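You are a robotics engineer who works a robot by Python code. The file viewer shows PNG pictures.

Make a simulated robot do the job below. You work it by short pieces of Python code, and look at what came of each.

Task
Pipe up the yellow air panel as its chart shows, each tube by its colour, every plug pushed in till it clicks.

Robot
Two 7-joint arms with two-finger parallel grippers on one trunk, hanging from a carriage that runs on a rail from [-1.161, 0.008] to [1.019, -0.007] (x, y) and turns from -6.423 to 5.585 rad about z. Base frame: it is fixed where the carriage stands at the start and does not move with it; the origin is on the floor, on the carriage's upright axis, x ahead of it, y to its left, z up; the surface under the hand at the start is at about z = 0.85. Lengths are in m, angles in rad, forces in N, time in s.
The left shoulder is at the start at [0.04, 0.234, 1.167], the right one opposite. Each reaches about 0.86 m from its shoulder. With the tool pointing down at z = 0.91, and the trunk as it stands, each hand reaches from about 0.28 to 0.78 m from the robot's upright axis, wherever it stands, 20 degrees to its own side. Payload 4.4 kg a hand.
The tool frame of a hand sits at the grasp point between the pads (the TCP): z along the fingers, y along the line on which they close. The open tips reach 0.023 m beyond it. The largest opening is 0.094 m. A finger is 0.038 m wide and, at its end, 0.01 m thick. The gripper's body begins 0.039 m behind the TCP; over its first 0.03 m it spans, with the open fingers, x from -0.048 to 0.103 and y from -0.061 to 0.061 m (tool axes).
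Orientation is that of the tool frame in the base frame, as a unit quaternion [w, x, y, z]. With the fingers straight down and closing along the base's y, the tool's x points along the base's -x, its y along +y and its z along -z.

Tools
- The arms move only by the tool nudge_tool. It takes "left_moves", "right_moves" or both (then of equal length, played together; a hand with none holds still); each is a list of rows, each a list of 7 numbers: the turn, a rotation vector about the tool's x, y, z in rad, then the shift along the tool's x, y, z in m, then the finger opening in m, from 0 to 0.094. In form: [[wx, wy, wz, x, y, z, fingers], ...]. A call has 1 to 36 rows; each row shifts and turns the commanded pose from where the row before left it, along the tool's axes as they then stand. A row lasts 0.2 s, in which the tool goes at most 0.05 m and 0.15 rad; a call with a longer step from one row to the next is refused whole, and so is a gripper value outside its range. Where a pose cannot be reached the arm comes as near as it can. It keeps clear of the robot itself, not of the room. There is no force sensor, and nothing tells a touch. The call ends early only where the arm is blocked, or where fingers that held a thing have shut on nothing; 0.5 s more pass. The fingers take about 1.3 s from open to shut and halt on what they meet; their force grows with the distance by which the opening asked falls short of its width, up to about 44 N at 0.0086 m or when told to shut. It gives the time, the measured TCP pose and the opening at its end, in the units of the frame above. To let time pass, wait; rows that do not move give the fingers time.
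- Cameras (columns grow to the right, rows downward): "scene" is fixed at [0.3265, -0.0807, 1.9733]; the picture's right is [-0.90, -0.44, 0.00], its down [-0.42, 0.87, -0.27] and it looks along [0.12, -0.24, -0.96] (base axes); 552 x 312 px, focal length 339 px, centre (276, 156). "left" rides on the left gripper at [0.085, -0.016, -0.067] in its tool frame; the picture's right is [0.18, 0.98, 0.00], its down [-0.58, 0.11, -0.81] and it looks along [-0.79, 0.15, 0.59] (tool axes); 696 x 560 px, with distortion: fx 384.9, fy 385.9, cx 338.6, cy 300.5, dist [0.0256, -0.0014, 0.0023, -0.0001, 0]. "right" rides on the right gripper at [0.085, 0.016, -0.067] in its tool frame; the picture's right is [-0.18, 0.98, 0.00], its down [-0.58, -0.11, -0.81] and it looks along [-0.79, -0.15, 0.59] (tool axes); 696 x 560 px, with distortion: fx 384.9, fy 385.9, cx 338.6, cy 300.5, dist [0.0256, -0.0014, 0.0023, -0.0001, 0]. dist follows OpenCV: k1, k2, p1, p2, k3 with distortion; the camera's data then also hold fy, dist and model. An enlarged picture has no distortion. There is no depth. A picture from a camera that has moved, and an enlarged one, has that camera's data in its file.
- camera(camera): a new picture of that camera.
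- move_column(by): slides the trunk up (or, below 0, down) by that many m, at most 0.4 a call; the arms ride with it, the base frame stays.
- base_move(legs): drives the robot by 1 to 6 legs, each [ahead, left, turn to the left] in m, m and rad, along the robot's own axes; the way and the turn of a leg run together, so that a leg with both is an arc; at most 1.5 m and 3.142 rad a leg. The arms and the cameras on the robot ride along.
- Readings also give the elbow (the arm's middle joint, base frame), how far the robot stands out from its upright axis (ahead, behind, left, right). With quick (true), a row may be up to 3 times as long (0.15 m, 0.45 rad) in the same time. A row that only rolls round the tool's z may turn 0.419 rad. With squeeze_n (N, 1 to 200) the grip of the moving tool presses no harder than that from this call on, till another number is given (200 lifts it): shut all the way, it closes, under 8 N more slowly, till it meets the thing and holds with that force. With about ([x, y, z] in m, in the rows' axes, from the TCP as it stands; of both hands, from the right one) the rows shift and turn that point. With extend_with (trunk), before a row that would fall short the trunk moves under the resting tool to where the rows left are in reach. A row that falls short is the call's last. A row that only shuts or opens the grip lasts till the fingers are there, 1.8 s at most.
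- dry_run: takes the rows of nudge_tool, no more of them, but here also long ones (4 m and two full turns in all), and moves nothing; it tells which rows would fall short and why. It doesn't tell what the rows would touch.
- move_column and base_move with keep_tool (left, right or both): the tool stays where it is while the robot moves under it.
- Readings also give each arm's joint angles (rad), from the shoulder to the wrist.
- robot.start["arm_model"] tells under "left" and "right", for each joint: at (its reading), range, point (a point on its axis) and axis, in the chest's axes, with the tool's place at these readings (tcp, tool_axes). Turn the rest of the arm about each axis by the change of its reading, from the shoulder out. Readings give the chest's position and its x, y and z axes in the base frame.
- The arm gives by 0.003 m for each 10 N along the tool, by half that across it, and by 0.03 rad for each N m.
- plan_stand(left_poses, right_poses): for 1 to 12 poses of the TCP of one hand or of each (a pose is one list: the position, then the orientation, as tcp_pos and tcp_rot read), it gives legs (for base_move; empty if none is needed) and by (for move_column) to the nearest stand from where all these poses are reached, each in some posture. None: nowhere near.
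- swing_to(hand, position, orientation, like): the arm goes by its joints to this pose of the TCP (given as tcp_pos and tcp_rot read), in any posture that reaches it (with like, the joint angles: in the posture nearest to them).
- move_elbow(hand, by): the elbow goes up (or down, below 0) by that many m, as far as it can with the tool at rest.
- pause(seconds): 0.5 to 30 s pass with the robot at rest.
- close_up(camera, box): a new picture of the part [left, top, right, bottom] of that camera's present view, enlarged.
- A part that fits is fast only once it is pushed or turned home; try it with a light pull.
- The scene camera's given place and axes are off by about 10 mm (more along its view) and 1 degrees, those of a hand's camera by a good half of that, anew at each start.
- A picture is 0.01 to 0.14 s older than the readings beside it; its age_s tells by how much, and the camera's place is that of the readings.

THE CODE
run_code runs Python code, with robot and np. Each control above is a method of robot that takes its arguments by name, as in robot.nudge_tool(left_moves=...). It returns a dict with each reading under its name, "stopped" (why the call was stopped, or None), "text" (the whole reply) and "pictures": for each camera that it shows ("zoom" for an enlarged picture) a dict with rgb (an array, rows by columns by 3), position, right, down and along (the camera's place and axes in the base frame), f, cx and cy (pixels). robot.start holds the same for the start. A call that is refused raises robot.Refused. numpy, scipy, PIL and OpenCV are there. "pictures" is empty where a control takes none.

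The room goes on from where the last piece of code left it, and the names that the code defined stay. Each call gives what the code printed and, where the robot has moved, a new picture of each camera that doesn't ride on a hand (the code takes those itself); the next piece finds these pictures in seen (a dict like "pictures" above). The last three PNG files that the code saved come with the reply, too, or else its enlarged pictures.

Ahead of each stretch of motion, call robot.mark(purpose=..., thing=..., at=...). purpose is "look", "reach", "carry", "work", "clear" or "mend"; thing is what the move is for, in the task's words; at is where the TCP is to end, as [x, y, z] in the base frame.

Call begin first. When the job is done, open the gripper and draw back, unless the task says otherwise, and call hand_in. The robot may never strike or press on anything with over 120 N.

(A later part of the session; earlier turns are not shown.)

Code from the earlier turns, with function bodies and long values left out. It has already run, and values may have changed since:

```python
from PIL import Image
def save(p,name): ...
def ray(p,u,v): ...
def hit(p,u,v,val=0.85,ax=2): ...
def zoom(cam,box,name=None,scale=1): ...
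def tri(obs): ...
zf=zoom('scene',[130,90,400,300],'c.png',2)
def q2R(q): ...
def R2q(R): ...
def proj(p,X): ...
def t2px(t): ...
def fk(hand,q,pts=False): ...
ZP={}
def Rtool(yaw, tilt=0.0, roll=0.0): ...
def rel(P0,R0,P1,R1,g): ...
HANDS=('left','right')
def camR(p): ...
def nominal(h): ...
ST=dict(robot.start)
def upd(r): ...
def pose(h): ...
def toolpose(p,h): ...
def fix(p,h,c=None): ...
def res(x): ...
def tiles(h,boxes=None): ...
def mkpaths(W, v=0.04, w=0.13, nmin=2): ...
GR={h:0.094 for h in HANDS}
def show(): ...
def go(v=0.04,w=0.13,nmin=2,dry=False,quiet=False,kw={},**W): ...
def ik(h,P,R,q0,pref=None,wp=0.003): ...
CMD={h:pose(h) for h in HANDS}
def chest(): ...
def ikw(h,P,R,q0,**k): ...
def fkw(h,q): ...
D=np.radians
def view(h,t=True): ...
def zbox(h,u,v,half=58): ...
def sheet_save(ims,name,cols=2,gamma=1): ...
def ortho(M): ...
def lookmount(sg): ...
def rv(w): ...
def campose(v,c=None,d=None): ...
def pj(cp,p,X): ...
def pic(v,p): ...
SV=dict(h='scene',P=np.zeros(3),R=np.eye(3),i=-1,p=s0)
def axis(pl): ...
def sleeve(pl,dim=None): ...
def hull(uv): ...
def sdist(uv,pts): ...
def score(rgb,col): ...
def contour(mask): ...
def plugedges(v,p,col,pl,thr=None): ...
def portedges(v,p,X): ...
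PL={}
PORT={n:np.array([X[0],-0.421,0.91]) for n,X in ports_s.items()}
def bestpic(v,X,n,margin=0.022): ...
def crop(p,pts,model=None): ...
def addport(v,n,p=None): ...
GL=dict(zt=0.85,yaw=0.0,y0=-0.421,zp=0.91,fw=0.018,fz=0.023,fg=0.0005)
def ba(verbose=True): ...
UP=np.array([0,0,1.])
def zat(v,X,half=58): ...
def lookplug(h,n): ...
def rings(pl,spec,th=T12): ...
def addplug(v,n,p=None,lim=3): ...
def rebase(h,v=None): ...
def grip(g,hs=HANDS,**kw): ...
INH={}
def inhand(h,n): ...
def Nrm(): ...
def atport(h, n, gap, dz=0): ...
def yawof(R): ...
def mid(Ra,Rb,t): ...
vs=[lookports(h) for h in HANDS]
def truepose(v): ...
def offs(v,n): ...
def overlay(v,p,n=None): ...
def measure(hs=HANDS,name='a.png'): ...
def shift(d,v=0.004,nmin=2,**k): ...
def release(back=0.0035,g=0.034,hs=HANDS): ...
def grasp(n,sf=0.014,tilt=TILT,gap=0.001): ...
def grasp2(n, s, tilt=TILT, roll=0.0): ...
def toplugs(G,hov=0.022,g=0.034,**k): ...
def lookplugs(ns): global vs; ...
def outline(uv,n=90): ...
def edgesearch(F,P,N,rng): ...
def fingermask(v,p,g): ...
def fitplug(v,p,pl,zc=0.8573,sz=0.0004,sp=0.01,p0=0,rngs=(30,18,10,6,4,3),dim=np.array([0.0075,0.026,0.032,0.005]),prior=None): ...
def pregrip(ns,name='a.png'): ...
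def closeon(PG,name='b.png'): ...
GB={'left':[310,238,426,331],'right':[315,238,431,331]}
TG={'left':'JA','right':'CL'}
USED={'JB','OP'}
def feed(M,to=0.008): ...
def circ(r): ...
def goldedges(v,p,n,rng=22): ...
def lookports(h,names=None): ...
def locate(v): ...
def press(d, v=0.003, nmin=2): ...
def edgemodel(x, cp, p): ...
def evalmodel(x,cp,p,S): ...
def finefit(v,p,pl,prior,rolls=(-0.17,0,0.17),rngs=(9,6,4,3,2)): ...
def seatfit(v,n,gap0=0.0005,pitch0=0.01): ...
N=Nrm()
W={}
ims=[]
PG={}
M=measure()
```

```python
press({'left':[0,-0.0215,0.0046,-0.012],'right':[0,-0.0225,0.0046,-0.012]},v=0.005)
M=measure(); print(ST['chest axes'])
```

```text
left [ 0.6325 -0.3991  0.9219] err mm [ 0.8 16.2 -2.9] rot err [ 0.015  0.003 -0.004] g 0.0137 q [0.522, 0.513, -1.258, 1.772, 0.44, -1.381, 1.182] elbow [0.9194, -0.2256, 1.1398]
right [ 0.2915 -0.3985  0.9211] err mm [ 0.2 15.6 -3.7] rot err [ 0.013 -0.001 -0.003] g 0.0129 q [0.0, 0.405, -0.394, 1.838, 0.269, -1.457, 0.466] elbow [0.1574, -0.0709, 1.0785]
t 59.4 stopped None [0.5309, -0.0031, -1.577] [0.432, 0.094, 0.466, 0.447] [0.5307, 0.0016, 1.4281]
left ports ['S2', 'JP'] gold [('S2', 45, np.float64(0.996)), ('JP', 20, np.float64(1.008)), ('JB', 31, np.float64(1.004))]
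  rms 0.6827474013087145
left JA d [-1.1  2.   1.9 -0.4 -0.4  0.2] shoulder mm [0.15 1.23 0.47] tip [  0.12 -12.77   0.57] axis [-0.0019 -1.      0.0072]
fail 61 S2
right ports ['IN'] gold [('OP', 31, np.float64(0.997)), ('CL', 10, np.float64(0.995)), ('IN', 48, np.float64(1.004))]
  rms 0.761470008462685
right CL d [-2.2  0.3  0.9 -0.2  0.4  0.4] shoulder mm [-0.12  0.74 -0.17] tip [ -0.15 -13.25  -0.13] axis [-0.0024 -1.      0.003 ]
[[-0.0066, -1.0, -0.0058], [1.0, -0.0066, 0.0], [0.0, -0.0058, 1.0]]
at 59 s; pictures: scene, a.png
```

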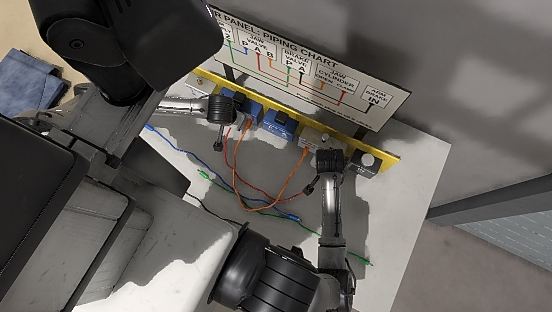

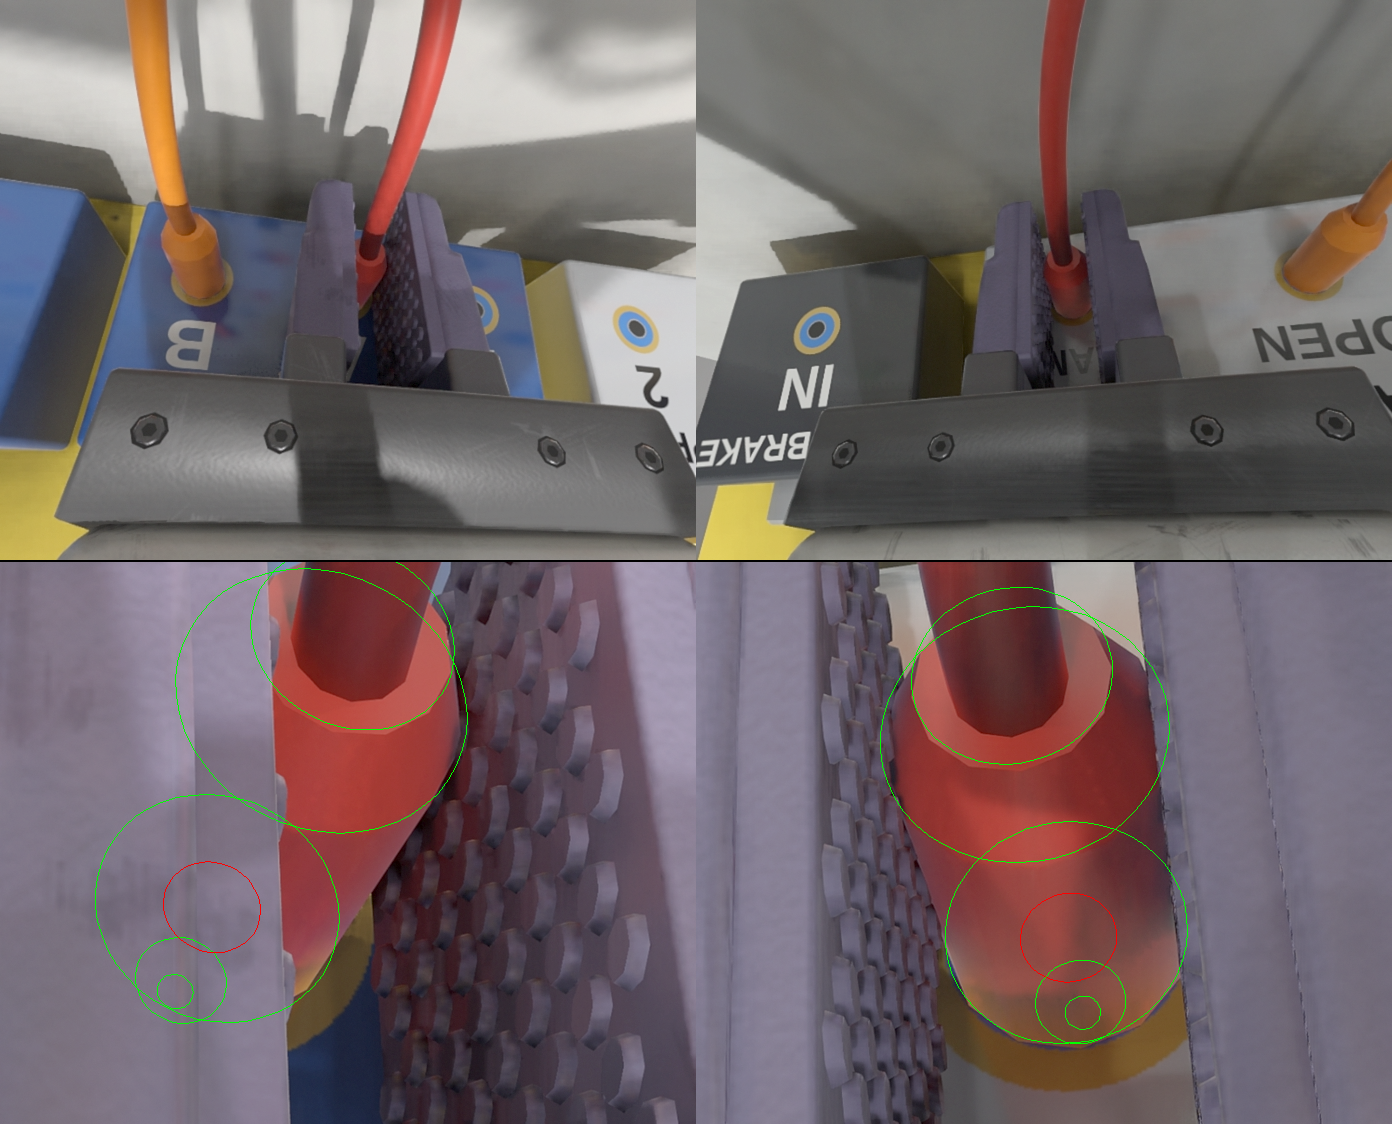

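```python
press({'left':[0,0.0195,-0.0035,-0.016],'right':[0,0.0195,-0.0038,-0.016]},v=0.006)
M=measure(name='b.png'); print(ST['chest axes'])
robot.mark(purpose='clear',thing='red tube plugs',at=list(map(float,CMD['left'][0])))
release(0.004,0.036)
M=measure(name='b.png')
sheet_save([seatfit(M[h][0],TG[h],0.0005,0.02)[3] for h in HANDS],'a.png')
zs1=zoom('scene',[180,140,380,280],'c.png',2)
```

```text
left [ 0.6326 -0.3991  0.9219] err mm [ 0.7 -3.1  0.4] rot err [-0.003  0.007 -0.004] g 0.0137 q [0.506, 0.52, -1.258, 1.787, 0.433, -1.381, 1.187] elbow [0.923, -0.2169, 1.1345]
right [ 0.2912 -0.3984  0.9212] err mm [-0.2 -3.6  0. ] rot err [-0.004 -0.004  0.006] g 0.0129 q [-0.024, 0.412, -0.393, 1.854, 0.271, -1.454, 0.466] elbow [0.157, -0.062, 1.0816]
t 60.9 stopped None [0.5309, -0.0031, -1.577] [0.432, 0.094, 0.468, 0.45] [0.5291, -0.0041, 1.4271]
left ports ['S2', 'JP'] gold [('S2', 48, np.float64(0.999)), ('JP', 20, np.float64(1.007)), ('JB', 31, np.float64(1.0))]
  rms 0.6713373496822373
left JA d [-0.8 -0.2 -2.8 -0.3 -0.4  0.2] shoulder mm [0.18 1.27 0.51] tip [  0.08 -12.73   0.63] axis [-0.0071 -0.9999  0.0084]
right ports ['IN'] gold [('OP', 32, np.float64(1.001)), ('CL', 10, np.float64(0.994)), ('IN', 45, np.float64(1.002))]
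  rms 0.8174064394126945
right CL d [-3.3 -0.9 -2.4 -0.1  0.5  0.2] shoulder mm [-0.17  0.83 -0.16] tip [ -0.12 -13.17  -0.08] axis [ 0.0031 -1.      0.0055]
[[-0.0062, -1.0, 0.0011], [1.0, -0.0062, 0.0], [0.0, 0.0011, 1.0]]
left [ 0.633  -0.3996  0.9228] err mm [1.2 0.4 1.3] rot err [ 0.     0.008 -0.002] g 0.0366 q [0.506, 0.52, -1.257, 1.785, 0.435, -1.382, 1.189] elbow [0.9219, -0.2183, 1.1349]
right [ 0.2913 -0.3996  0.9218] err mm [-0.1 -0.8  0.6] rot err [-0.004 -0.003 -0.006] g 0.0364 q [-0.017, 0.408, -0.391, 1.848, 0.269, -1.454, 0.469] elbow [0.1592, -0.0631, 1.0782]
t 62.0 stopped None [0.5309, -0.0031, -1.577] [0.433, 0.094, 0.468, 0.448] [0.5286, -0.0028, 1.4273]
left ports ['S2'] gold [('S2', 47, np.float64(0.996)), ('JA', 31, np.float64(1.001)), ('JB', 31, np.float64(1.004))]
  rms 0.5544870953687745
left JA d [-0.6 -1.4  2.4 -0.2  0.1 -0.7] shoulder mm [0.88 1.29 0.36] tip [  0.89 -12.71   0.44] axis [ 0.0009 -1.      0.0054]
right ports ['IN'] gold [('OP', 31, np.float64(1.001)), ('CL', 26, np.float64(0.993)), ('IN', 48, np.float64(1.006))]
  rms 0.7903326575461006
right CL d [-1.3  0.5  0.1 -1.1  0.7 -0.4] shoulder mm [-1.33 -0.1  -0.23] tip [ -1.41 -14.1   -0.18] axis [-0.0059 -1.      0.0035]
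  seat JA x,gap,z mm [0.08 0.15 0.06] yaw -0.002 pitch -0.002 roll -0.1 res 0.21
  seat CL x,gap,z mm [ 0.14 -0.09 -0.01] yaw 0.003 pitch 0.001 roll -0.25 res 0.38
at 62 s; pictures: scene, b.png, a.png, c.png
```

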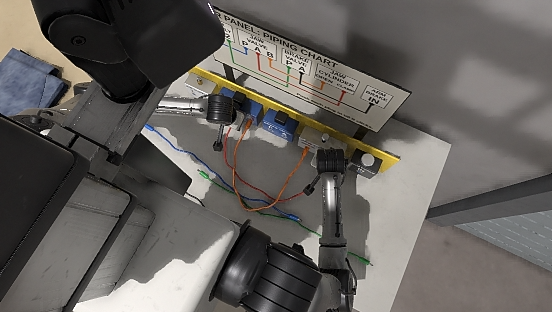

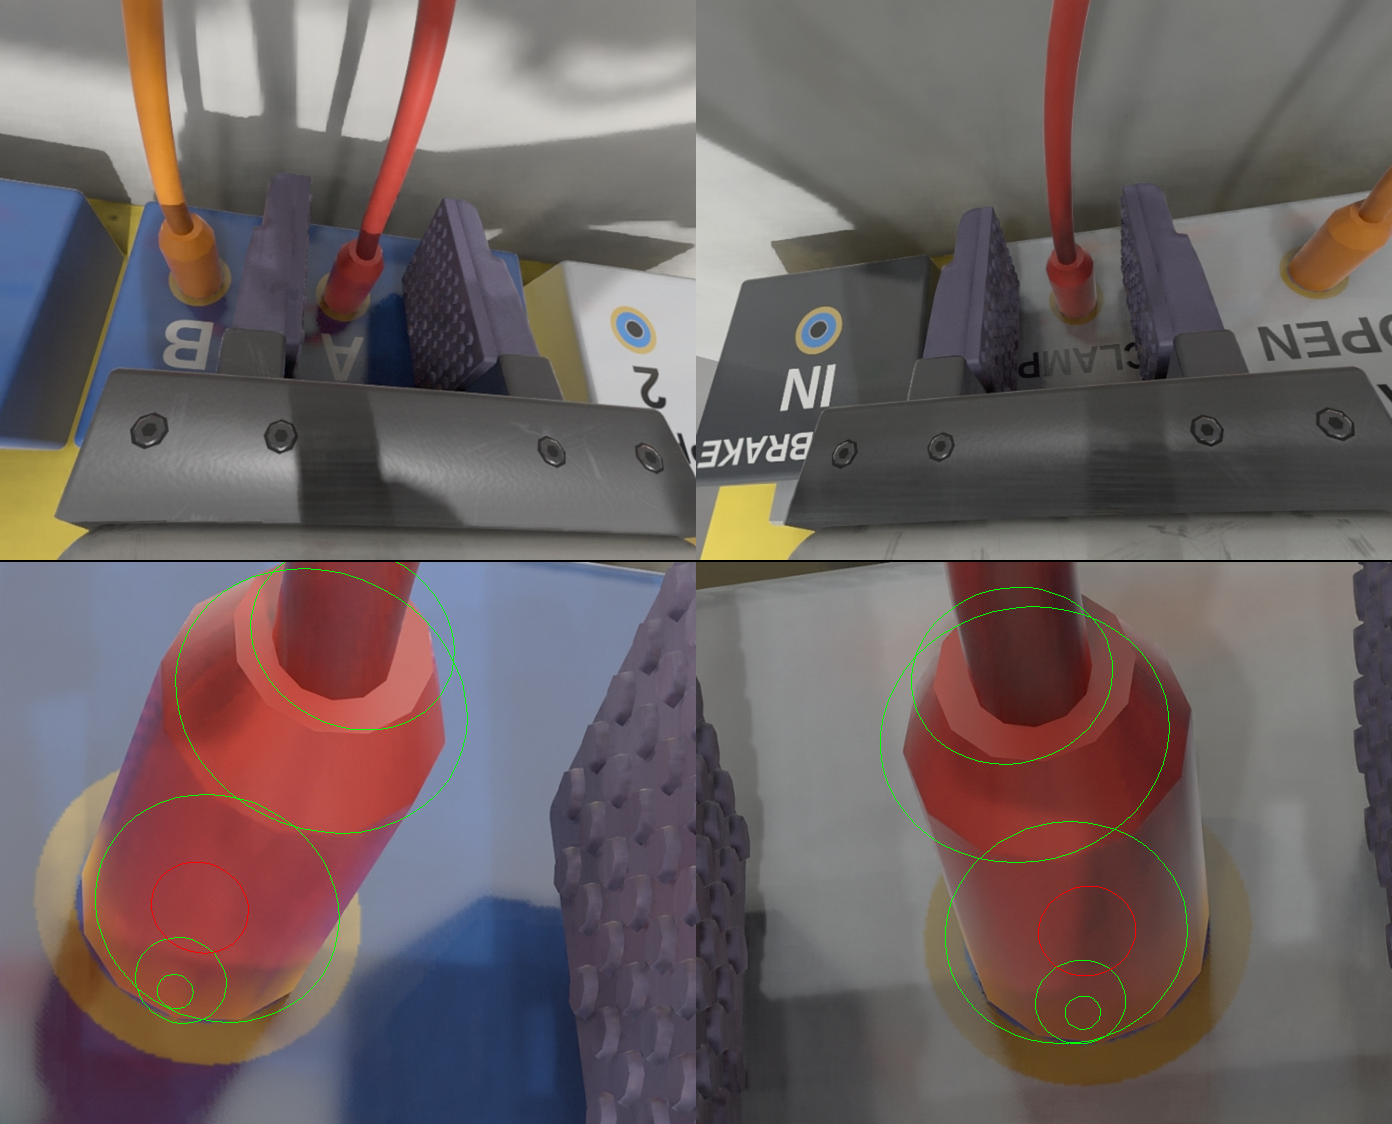

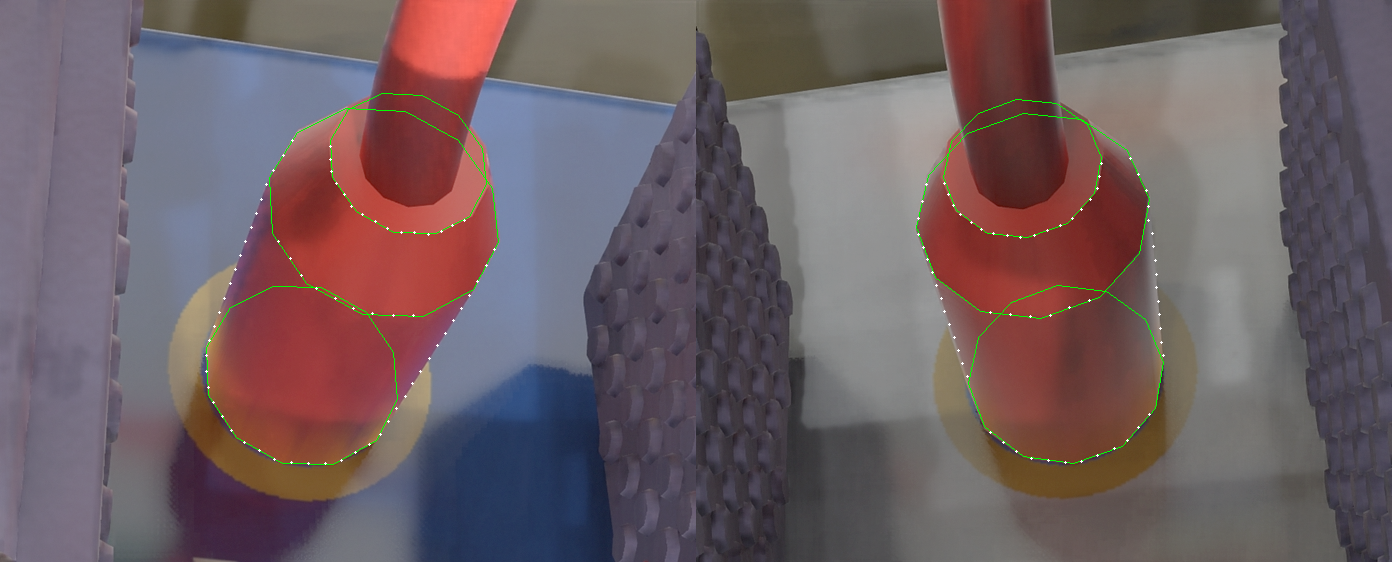

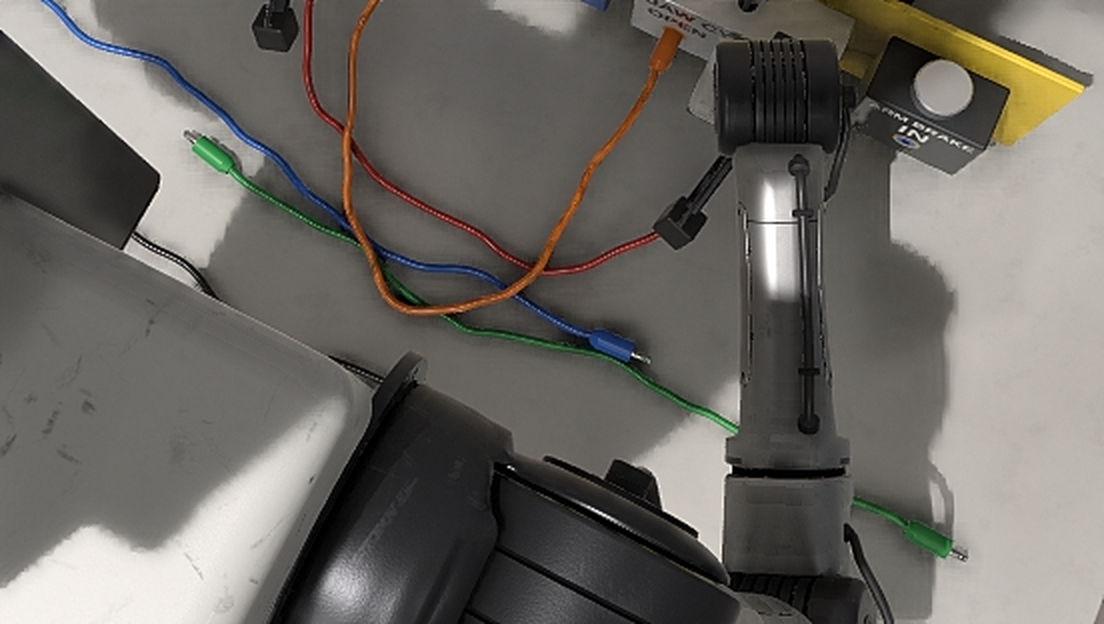

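```python
USED|={'JA','CL'}
def sceneplug(n,uv=None):
    if uv is not None: c=hit(pic(SV,zs1),uv[0]/2,uv[1]/2,0.8573); PL[n][:3]=c+0.016*axis(PL[n])
    p=zat(SV,PL[n][:3]-0.016*axis(PL[n]),23); a=fitplug(SV,p,PL[n],rngs=(16,10,6,4,3,2)); print(n,PL[n],'->',a[0],a[2]); PL[n]=a[0]; return a[3]
ims=[sceneplug('grL',(211,153)),sceneplug('grR',(928,539)),sceneplug('blR',(612,346)),sceneplug('blL')]
for n in('bkL','bkR'):
    c=hit(pic(SV,ZP[n]),*{'bkL':(1385-1104,785-624),'bkR':(281,1103-936)}[n],0.8573); PL[n][:3]=c+0.016*axis(PL[n]); a=fitplug(SV,ZP[n],PL[n],rngs=(8,5,3,2)); PL[n]=a[0]; print(n,a[0]); ims.append(a[3])
sheet_save(ims,'a.png')
z=zoom('scene',[212,172,304,224]); Image.fromarray(z['rgb']).point(lambda v:255*(v/255)**0.7).resize((1104,624),Image.LANCZOS).save('b.png')
pz=pic(SV,zs1)
for nm,pts,zz in[('orange',[(350,200),(385,292),(420,312),(510,294),(550,250)],0.885),('green',[(290,212),(360,245),(400,290),(470,330),(600,354),(735,428)],0.853),('blue',[(160,62),(275,160),(345,222),(420,266),(500,284)],0.853),('red',[(320,115),(400,197),(540,270),(650,240)],0.88)]:
    print(nm,[hit(pz,u/2,w/2,zz)[:2].round(3) for u,w in pts])
pz=pic(SV,zf); print('black',[hit(pz,u/2,w/2,0.853)[:2].round(3) for u,w in[(355,327),(420,382),(505,408),(590,487),(650,528)]],'edge',hit(pz,400/2,425/2,0.85))
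```

```text
grL [ 0.665  -0.2047  0.8573 -0.0401 -0.0019] -> [ 0.6609 -0.2055  0.8573 -0.0125 -0.0001] 0.830225505956875
grR [ 0.0403 -0.1823  0.8573  3.0988  0.0006] -> [ 0.041  -0.1827  0.8573  3.0962 -0.    ] 0.4406951209744534
blR [ 0.2988 -0.2057  0.8573  3.0748  0.0011] -> [ 0.2995 -0.2087  0.8573  3.1933 -0.    ] 0.06053132146015372
blL [ 0.919  -0.2666  0.858  -0.0554  0.0012] -> [ 0.9161 -0.2683  0.8573 -0.1076 -0.0001] 0.10481343419012745
bkL [ 0.7705 -0.1371  0.8573 -0.1048  0.    ]
bkR [ 0.1527 -0.0674  0.8573  3.0304  0.0003]
orange [array([ 0.532, -0.215]), array([ 0.478, -0.167]), array([ 0.449, -0.165]), array([ 0.397, -0.205]), array([ 0.385, -0.246])]
green [array([ 0.575, -0.191]), array([ 0.516, -0.192]), array([ 0.473, -0.175]), array([ 0.414, -0.172]), array([ 0.32 , -0.198]), array([ 0.21 , -0.193])]
blue [array([ 0.721, -0.25 ]), array([ 0.604, -0.221]), array([ 0.534, -0.202]), array([ 0.468, -0.198]), array([ 0.409, -0.212])]
red [array([ 0.584, -0.263]), array([ 0.501, -0.234]), array([ 0.385, -0.231]), array([ 0.323, -0.286])]
black [array([ 0.622, -0.121]), array([ 0.527, -0.1  ]), array([ 0.431, -0.116]), array([ 0.311, -0.082]), array([ 0.235, -0.073])] edge [ 0.5254 -0.0497  0.85  ]
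at 62 s; pictures: a.png, b.png
```

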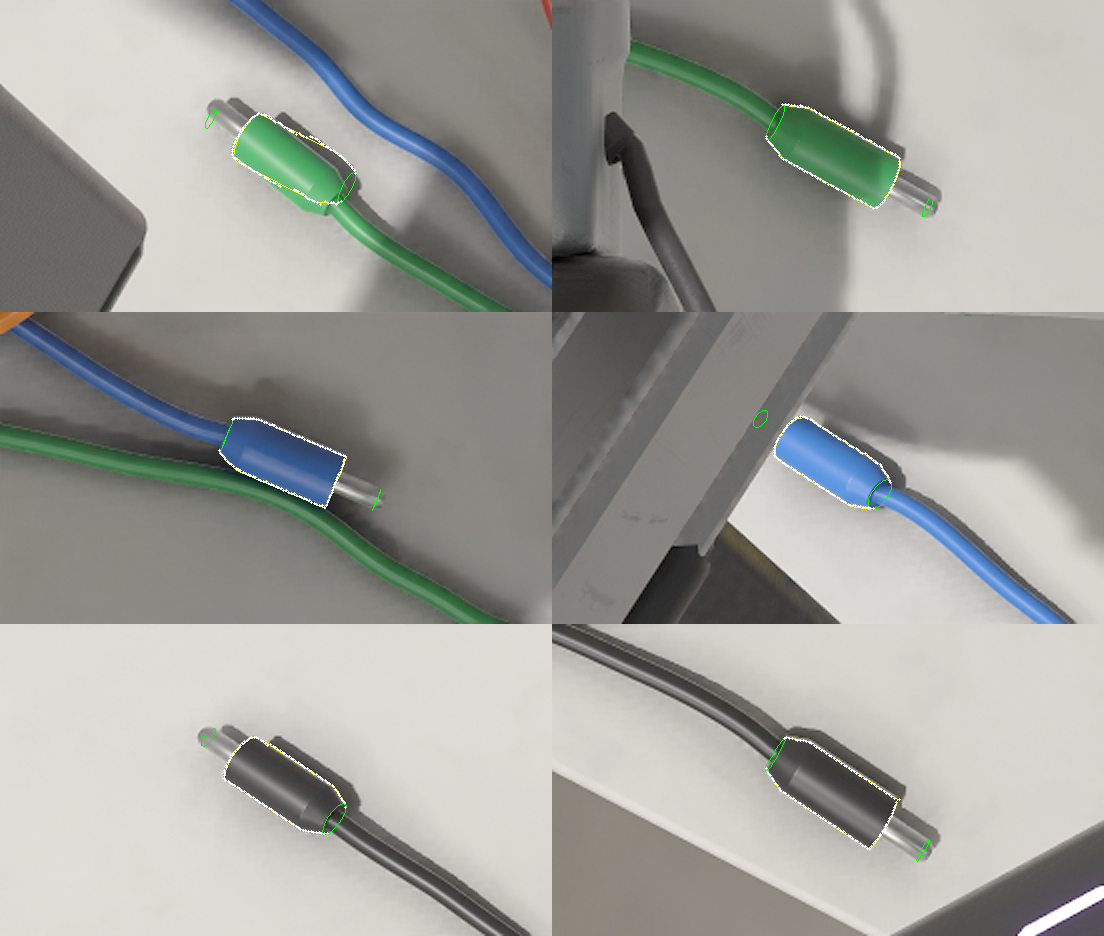

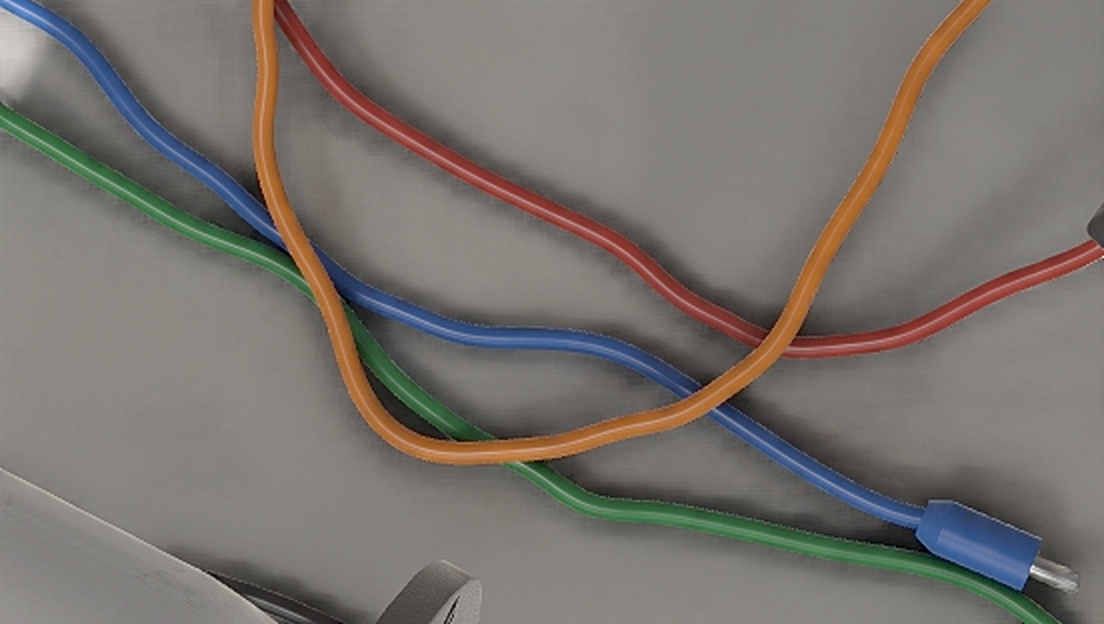

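```python
PL['grL'][3]=-0.17; PL['grL'][1]=-0.207
p=zat(SV,PL['grL'][:3]-0.016*axis(PL['grL']),23); a=fitplug(SV,p,PL['grL'],rngs=(6,4,3,2)); print(a[0],a[2]); PL['grL']=a[0]
for h in HANDS: rebase(h,M[h][0])
SH={'left':np.array([-0.0272,0,0.0195]),'right':np.array([-0.0312,0,0.0213])}; TL={'left':D(4),'right':D(6.5)}
NS={'left':'grL','right':'grR'}
G={h:grasp2(NS[h],SH[h],TL[h]) for h in HANDS}
def toplugs(G,hov=0.022,g=0.034,zmid=0.965,**k):
    W={}
    for h in G:
        P0,Ra=CMD[h]; P1,Rb=G[h]; P1=P1+hov*UP; Pm=P0+(P1-P0)*0.6; Pm[2]=zmid; Pa=P0+Nrm()*0.018; Pa[2]=0.955
        W[h]=[(Pa,Ra,g),(Pm,mid(Ra,Rb,0.65),g),(P1,Rb,g)]
    return go(**W,**k)
robot.mark(purpose='reach',thing='green tube plugs',at=list(map(float,G['left'][0])))
r=toplugs(G)
def pregrip(ns,name='a.png',rngs=(30,18,10,6)):
    ims=[];out={}
    for v in vs:
        n=ns[v['h']]; z0=PL[n][2]; a=fitplug(v,v['z'][n],PL[n],zc=z0,sz=0.001,sp=0.01,rngs=rngs)
        a=finefit(v,v['z'][n],a[0],lambda x:[(x[2]-z0)/0.002,x[4]/0.01]); ims.append(a[3]); s=v['R'].T@(a[0][:3]-v['P']); ax=v['R'].T@axis(a[0]); print(v['h'],a[0],'in tool',s,ax,round(a[2],2)); out[v['h']]=(s,ax,a[2],a[0][:5])
    sheet_save([(255*(v['p']['rgb']/255)**0.7).astype(np.uint8) for v in vs]+ims,name); return out
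if r:
    lookplugs(NS); PG=pregrip(NS)
```

```text
[ 0.6609 -0.2064  0.8573 -0.1911 -0.    ] 0.07407762799184958
left [ 0.6347 -0.201   0.8969] err mm [ 1.7 -0.   0. ] rot err [ 0.002 -0.005 -0.001] g 0.0335 q [-0.084, 0.454, -0.986, 2.033, 0.126, -1.658, 2.429] elbow [0.9026, -0.0346, 1.0799]
right [ 0.0748 -0.1847  0.8974] err mm [ 0.4 -0.5  0.5] rot err [0.004 0.001 0.009] g 0.0331 q [-0.525, 0.192, 0.45, 1.96, 0.264, -1.511, 1.279] elbow [0.2097, 0.1169, 1.0976]
t 65.5 stopped None [0.5309, -0.0031, -1.577] [0.273, 0.192, 0.452, 0.496] [0.53, -0.0031, 1.4269]
left [ 0.6607 -0.2061  0.8574 -0.2014 -0.0019 -0.2837] in tool [-0.0235 -0.0001  0.0414] [-0.9971 -0.0092  0.0758] 0.16
right [ 0.0419 -0.1832  0.8583  3.0997 -0.0025 -0.2773] in tool [-0.0283 -0.0002  0.0426] [-0.9932 -0.0056  0.1164] 0.19
at 65 s; pictures: scene, a.png
```

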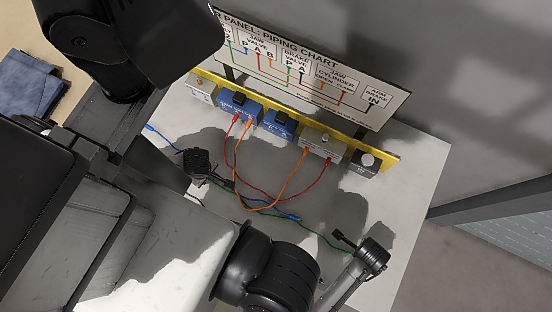

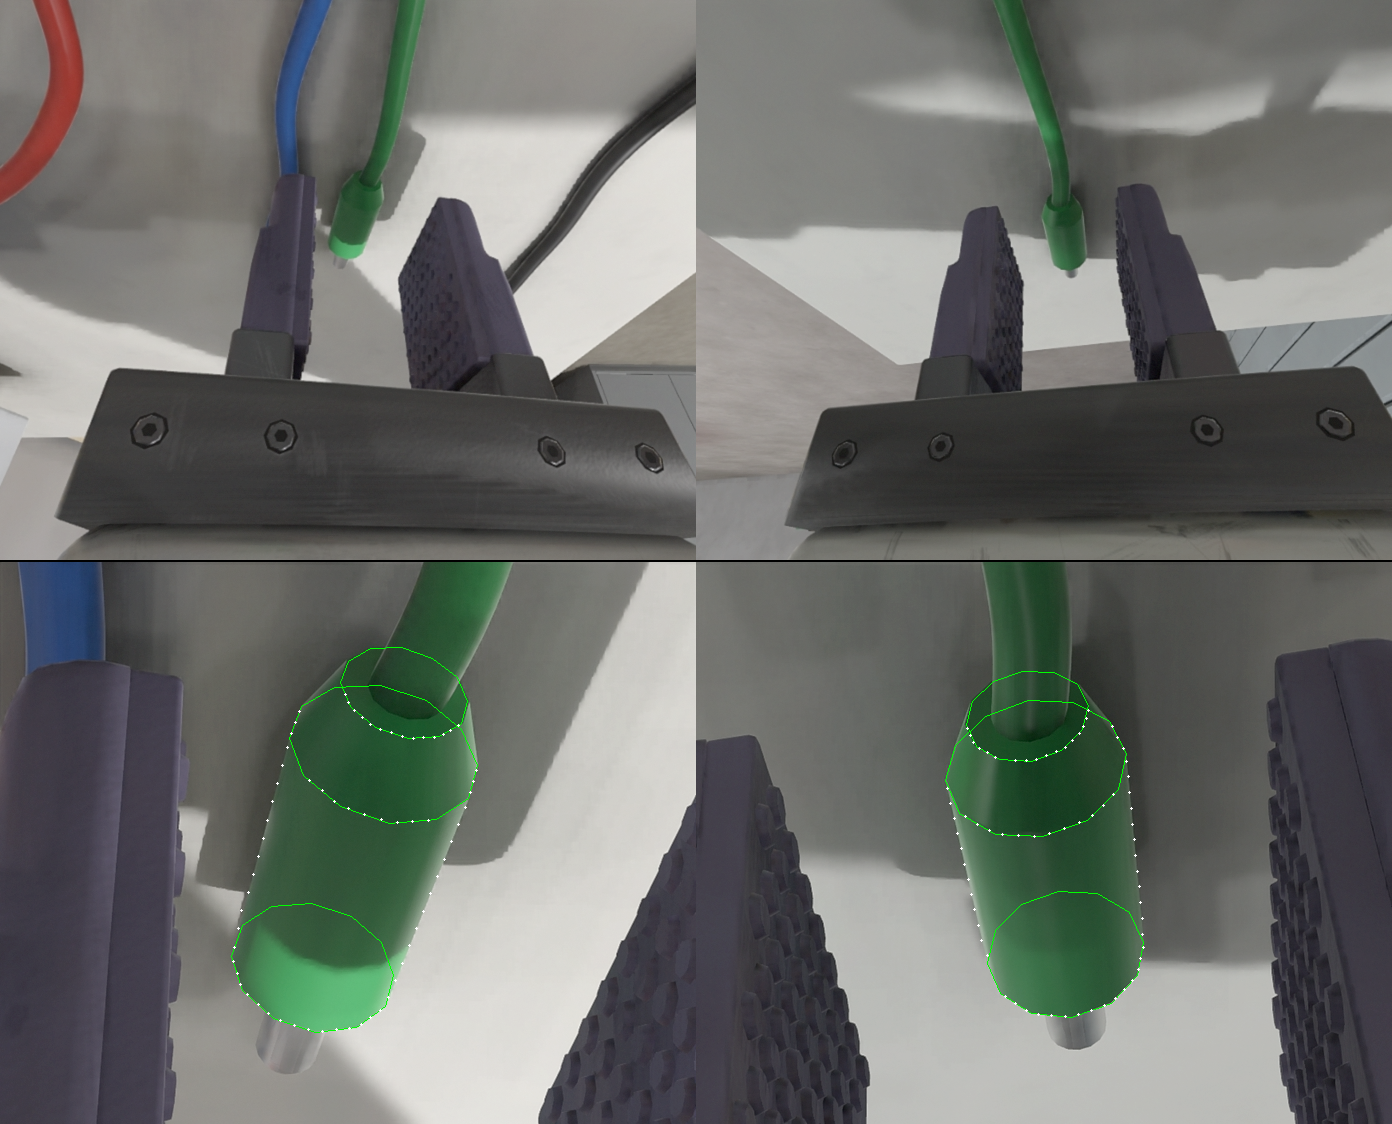

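```python
pz=pic(vs[0],vs[0]['p']); pl=PG['left'][3]
for u,w in[(297,50),(286,110),(289,170)]:
    X=hit(pz,u,w,0.853); e1=np.array([-np.sin(pl[3]),np.cos(pl[3]),0]); print('blue s,lat',-(X-pl[:3])@axis(pl),(X-pl[:3])@e1)
def descend(PG,gs):
    for h in PG: PL[NS[h]]=PG[h][3].copy(); PL[NS[h]][4]=0; rebase(h)
    r=go(v=0.008,**{h:[(*grasp2(NS[h],SH[h],TL[h]),gs[h])] for h in PG})
    if r: lookplugs({h:NS[h] for h in PG}); return pregrip(NS)
PG=descend(PG,{'left':0.025,'right':0.034})
def good(PG): return all(abs(PG[h][0][2]-SH[h][2])<0.0008 and abs(PG[h][0][0]-SH[h][0])<0.0015 and PG[h][2]<0.6 for h in PG)
if good(PG): closeon(PG)
```

```text
blue s,lat 0.0641675365090521 -0.026307311372840026
blue s,lat 0.048041876504481267 -0.027739327214565637
blue s,lat 0.02748446938860923 -0.025114924067246906
left [ 0.6315 -0.2007  0.8774] err mm [-1.3 -0.3  2.5] rot err [-0.008  0.004 -0.003] g 0.025 q [-0.091, 0.443, -0.991, 1.972, 0.108, -1.592, 2.417] elbow [0.9015, -0.0318, 1.0795]
right [ 0.0758 -0.1841  0.8756] err mm [ 0.5  0.5 -0.3] rot err [ 0.003  0.001 -0.004] g 0.0331 q [-0.508, 0.18, 0.438, 1.888, 0.246, -1.454, 1.274] elbow [0.2134, 0.1103, 1.0934]
t 66.8 stopped None [0.5309, -0.0031, -1.577] [0.273, 0.186, 0.448, 0.496] [0.5301, -0.0031, 1.4271]
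left [ 0.66   -0.2066  0.8576 -0.2024  0.0001 -0.2719] in tool [-0.0277  0.0002  0.0217] [-0.9977  0.0024  0.0672] 0.21
right [ 0.0428 -0.1819  0.8576  3.0983 -0.003  -0.272 ] in tool [-0.0308 -0.0006  0.0217] [-0.9931  0.003   0.1169] 0.26
at 67 s; pictures: scene, a.png
```

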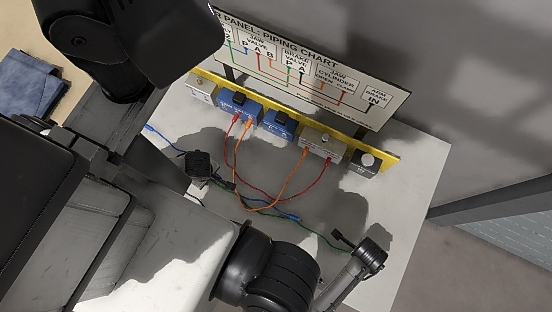

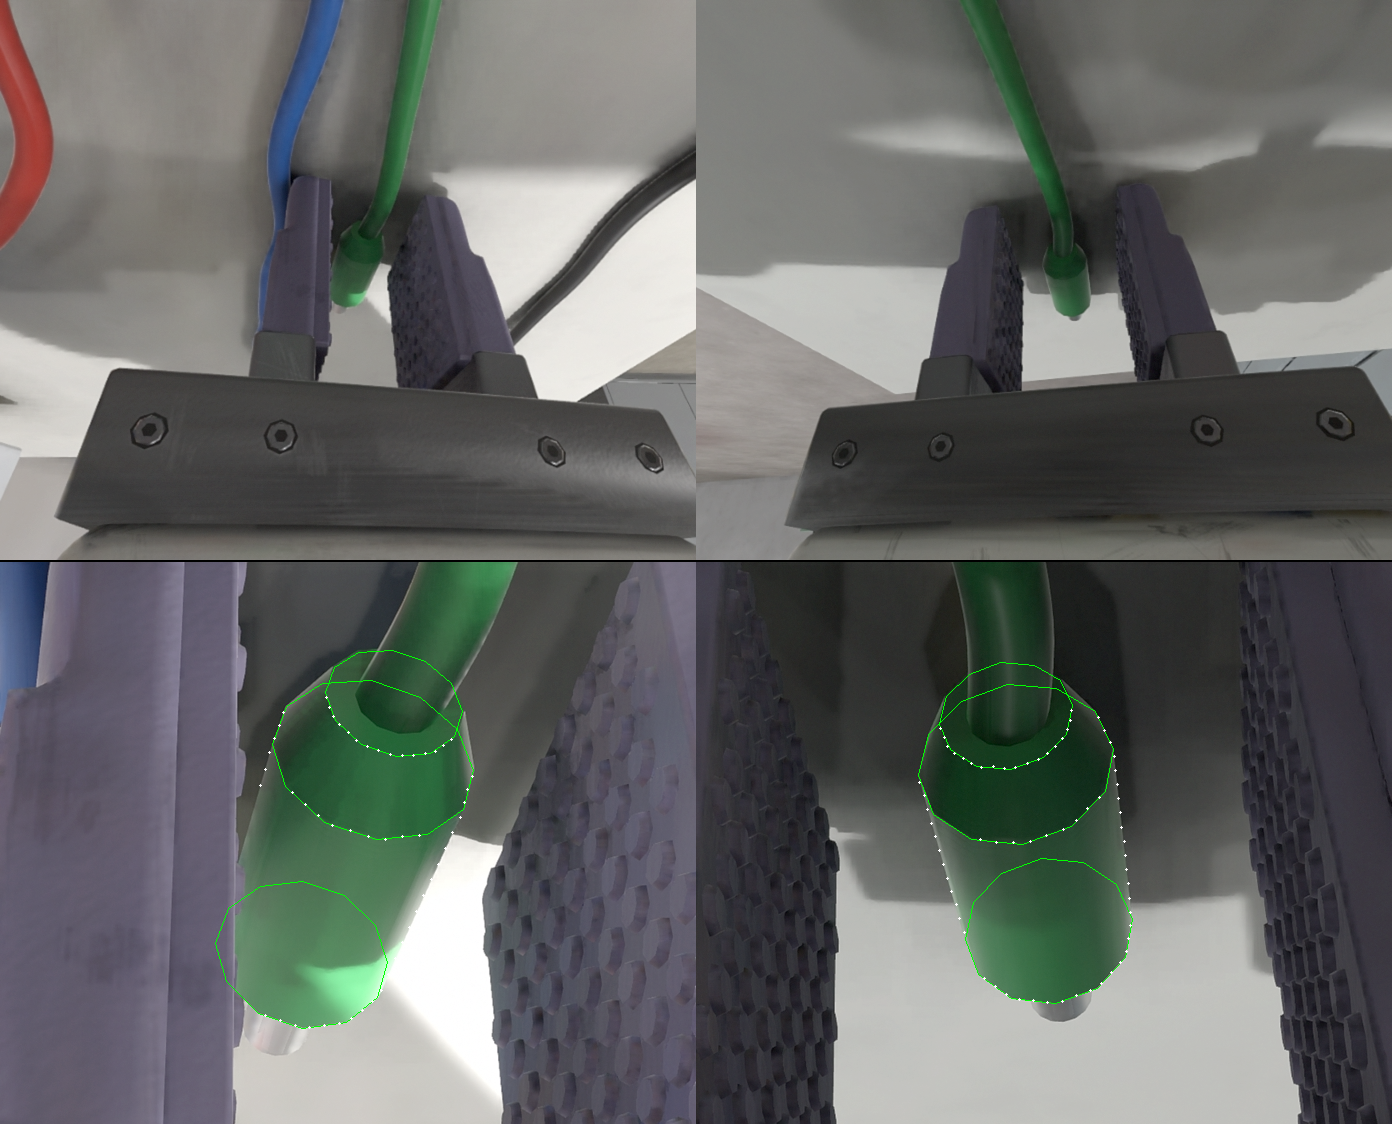

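```python
shift({'left':[0,0,-0.0018]},v=0.003)
lookplugs(NS); PG=pregrip(NS)
if PG['left'][0][2]<0.0209: closeon(PG)
```

```text
left [ 0.6314 -0.2008  0.8772] err mm [-1.4 -0.4  4.1] rot err [-0.011  0.005 -0.001] g 0.0251 q [-0.091, 0.443, -0.991, 1.972, 0.106, -1.59, 2.419] elbow [0.9035, -0.0338, 1.079]
right [ 0.0759 -0.1842  0.8757] err mm [ 0.6  0.4 -0.2] rot err [ 0.003  0.001 -0.004] g 0.0331 q [-0.508, 0.182, 0.438, 1.89, 0.246, -1.454, 1.274] elbow [0.2134, 0.1103, 1.0934]
t 67.2 stopped None [0.5309, -0.0031, -1.577] [0.273, 0.186, 0.448, 0.496] [0.5302, -0.0031, 1.427]
left [ 0.66   -0.2066  0.8575 -0.2006 -0.0001  0.2491] in tool [-0.0277  0.0003  0.0216] [-0.9977  0.0023  0.0675] 0.22
right [ 0.0431 -0.1819  0.8584  3.0988 -0.0029  0.2467] in tool [-0.0307 -0.0008  0.021 ] [-0.9932  0.0034  0.1168] 0.19
at 67 s; pictures: scene, a.png
```

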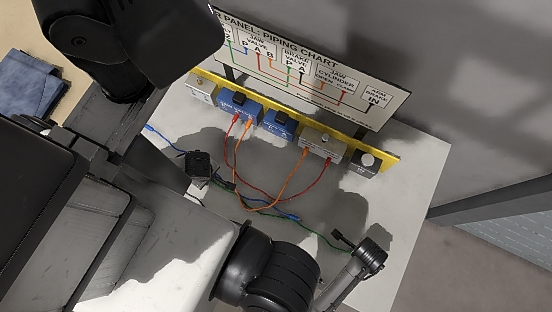

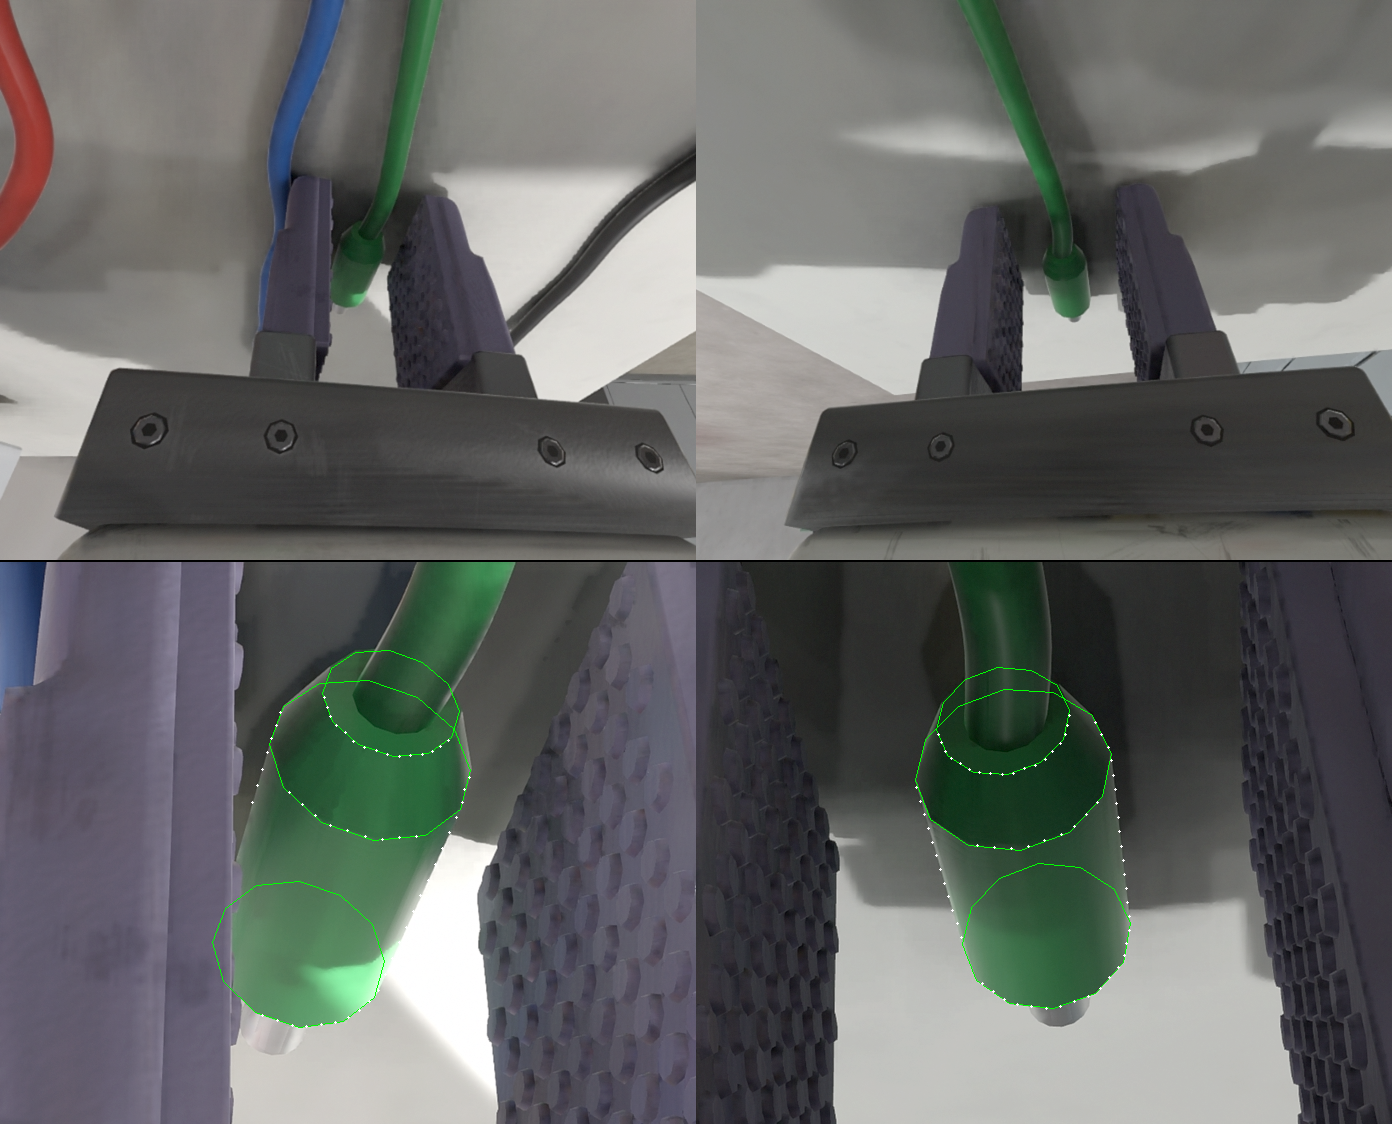

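```python
GR['left']=0.019
shift({'left':[0.0005,0.0008,0.0018]},v=0.003,nmin=3)
lookplugs(NS); PG2=pregrip(NS)
```

```text
left [ 0.6318 -0.1997  0.873 ] err mm [-1.5 -0.1 -1.9] rot err [ 0.001  0.001 -0.001] g 0.0193 q [-0.093, 0.442, -0.991, 1.963, 0.113, -1.59, 2.416] elbow [0.9035, -0.0338, 1.079]
right [ 0.0747 -0.1839  0.8764] err mm [-0.6  0.7  0.5] rot err [ 0.003  0.003 -0.004] g 0.0331 q [-0.508, 0.182, 0.438, 1.89, 0.246, -1.456, 1.274] elbow [0.2159, 0.1118, 1.0929]
t 68.6 stopped None [0.5309, -0.0031, -1.577] [0.273, 0.186, 0.447, 0.496] [0.5299, -0.0031, 1.4269]
left [ 0.6601 -0.2065  0.8564 -0.1976 -0.0016  0.2561] in tool [-0.0279 -0.001   0.0185] [-0.9975  0.0048  0.0698] 0.26
right [ 0.0426 -0.1814  0.8586  3.0991 -0.0024  0.245 ] in tool [-0.0299 -0.0009  0.0214] [-0.993   0.0038  0.1183] 0.21
at 69 s; pictures: scene, a.png
```

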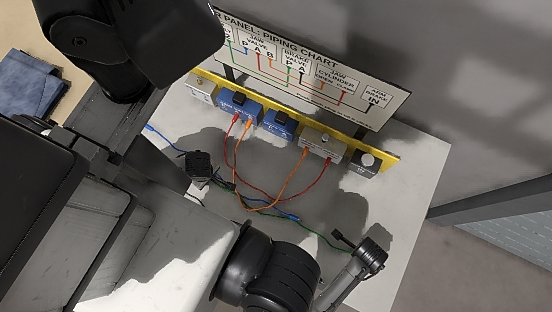

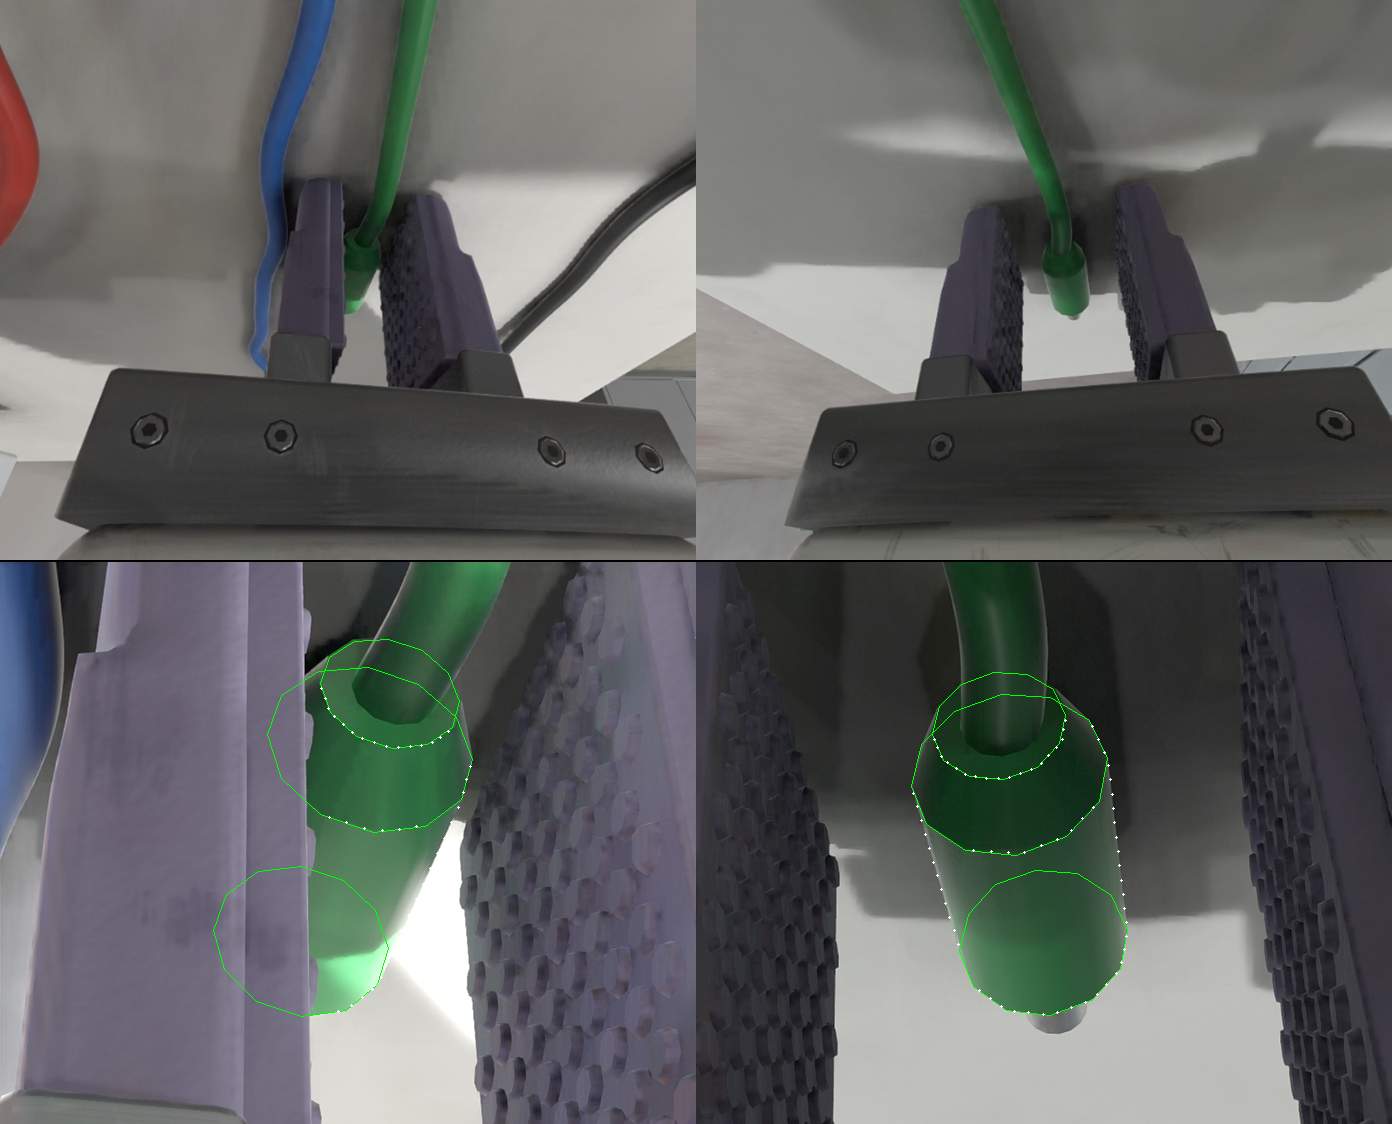

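```python
P,R=CMD['right']
upd(robot.nudge_tool(left_moves=[[0,0,0,0,0,0,0.0],[0,0,0,0,0,0,0.0]],right_moves=[[0,0,0,0.001,0,0,0.0],[0,0,0,0,0,0,0.0]]))
CMD['right']=(P+R@[0.001,0,0],R); GR.update(left=0,right=0); show()
for h in HANDS: INH[h]=(PG2[h][0]*[1,0,1],PG2[h][1]*[1,0,1])
INH['right']=(INH['right'][0]+[-0.001,0,0],INH['right'][1])
def handfit(h,update=True,roll=None):
    v=view(h,False); p=zoom(h,GB[h]); P,R=v['P'],v['R']; s,a=INH[h]; aw=R@a; pl=np.r_[P+R@s,np.arctan2(aw[1],aw[0]),np.arcsin(aw[2])]
    def prior(x): return np.r_[(R.T@(x[:3]-P)-s)/[0.0005,0.0002,0.0003],(x[3]-pl[3])/0.01,(x[4]-pl[4])/0.02]
    x,q,c,im=finefit(v,p,pl,prior,rngs=(8,5,3,2)); s2,a2=R.T@(x[:3]-P),R.T@axis(x); print(h,'in hand',s,a,'->',s2,a2,round(c,2))
    if update: INH[h]=(s2,a2)
    return im
sheet_save([handfit(h,False) for h in HANDS],'a.png')
```

```text
left [ 0.6318 -0.2001  0.8747] err mm [-1.5 -0.5 -0.2] rot err [ 0.001  0.001 -0.001] g 0.0131 q [-0.091, 0.442, -0.99, 1.962, 0.115, -1.59, 2.414] elbow [0.9035, -0.0338, 1.079]
right [ 0.0753 -0.1839  0.8768] err mm [-1.   0.7  1. ] rot err [-0.007 -0.003 -0.004] g 0.0133 q [-0.511, 0.178, 0.442, 1.894, 0.253, -1.449, 1.272] elbow [0.2152, 0.1116, 1.093]
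t 69.5 stopped None [0.5309, -0.0031, -1.577] [0.273, 0.188, 0.448, 0.496] [0.5299, -0.0031, 1.4269]
left in hand [-0.0279 -0.      0.0185] [-0.9975  0.      0.0698] -> [-0.0277  0.0001  0.0186] [-0.9984 -0.0011  0.057 ] 0.34
right in hand [-0.0309  0.      0.0214] [-0.993   0.      0.1183] -> [-0.0308  0.0001  0.0215] [-0.9938  0.0022  0.1109] 0.42
at 70 s; pictures: scene, a.png
```

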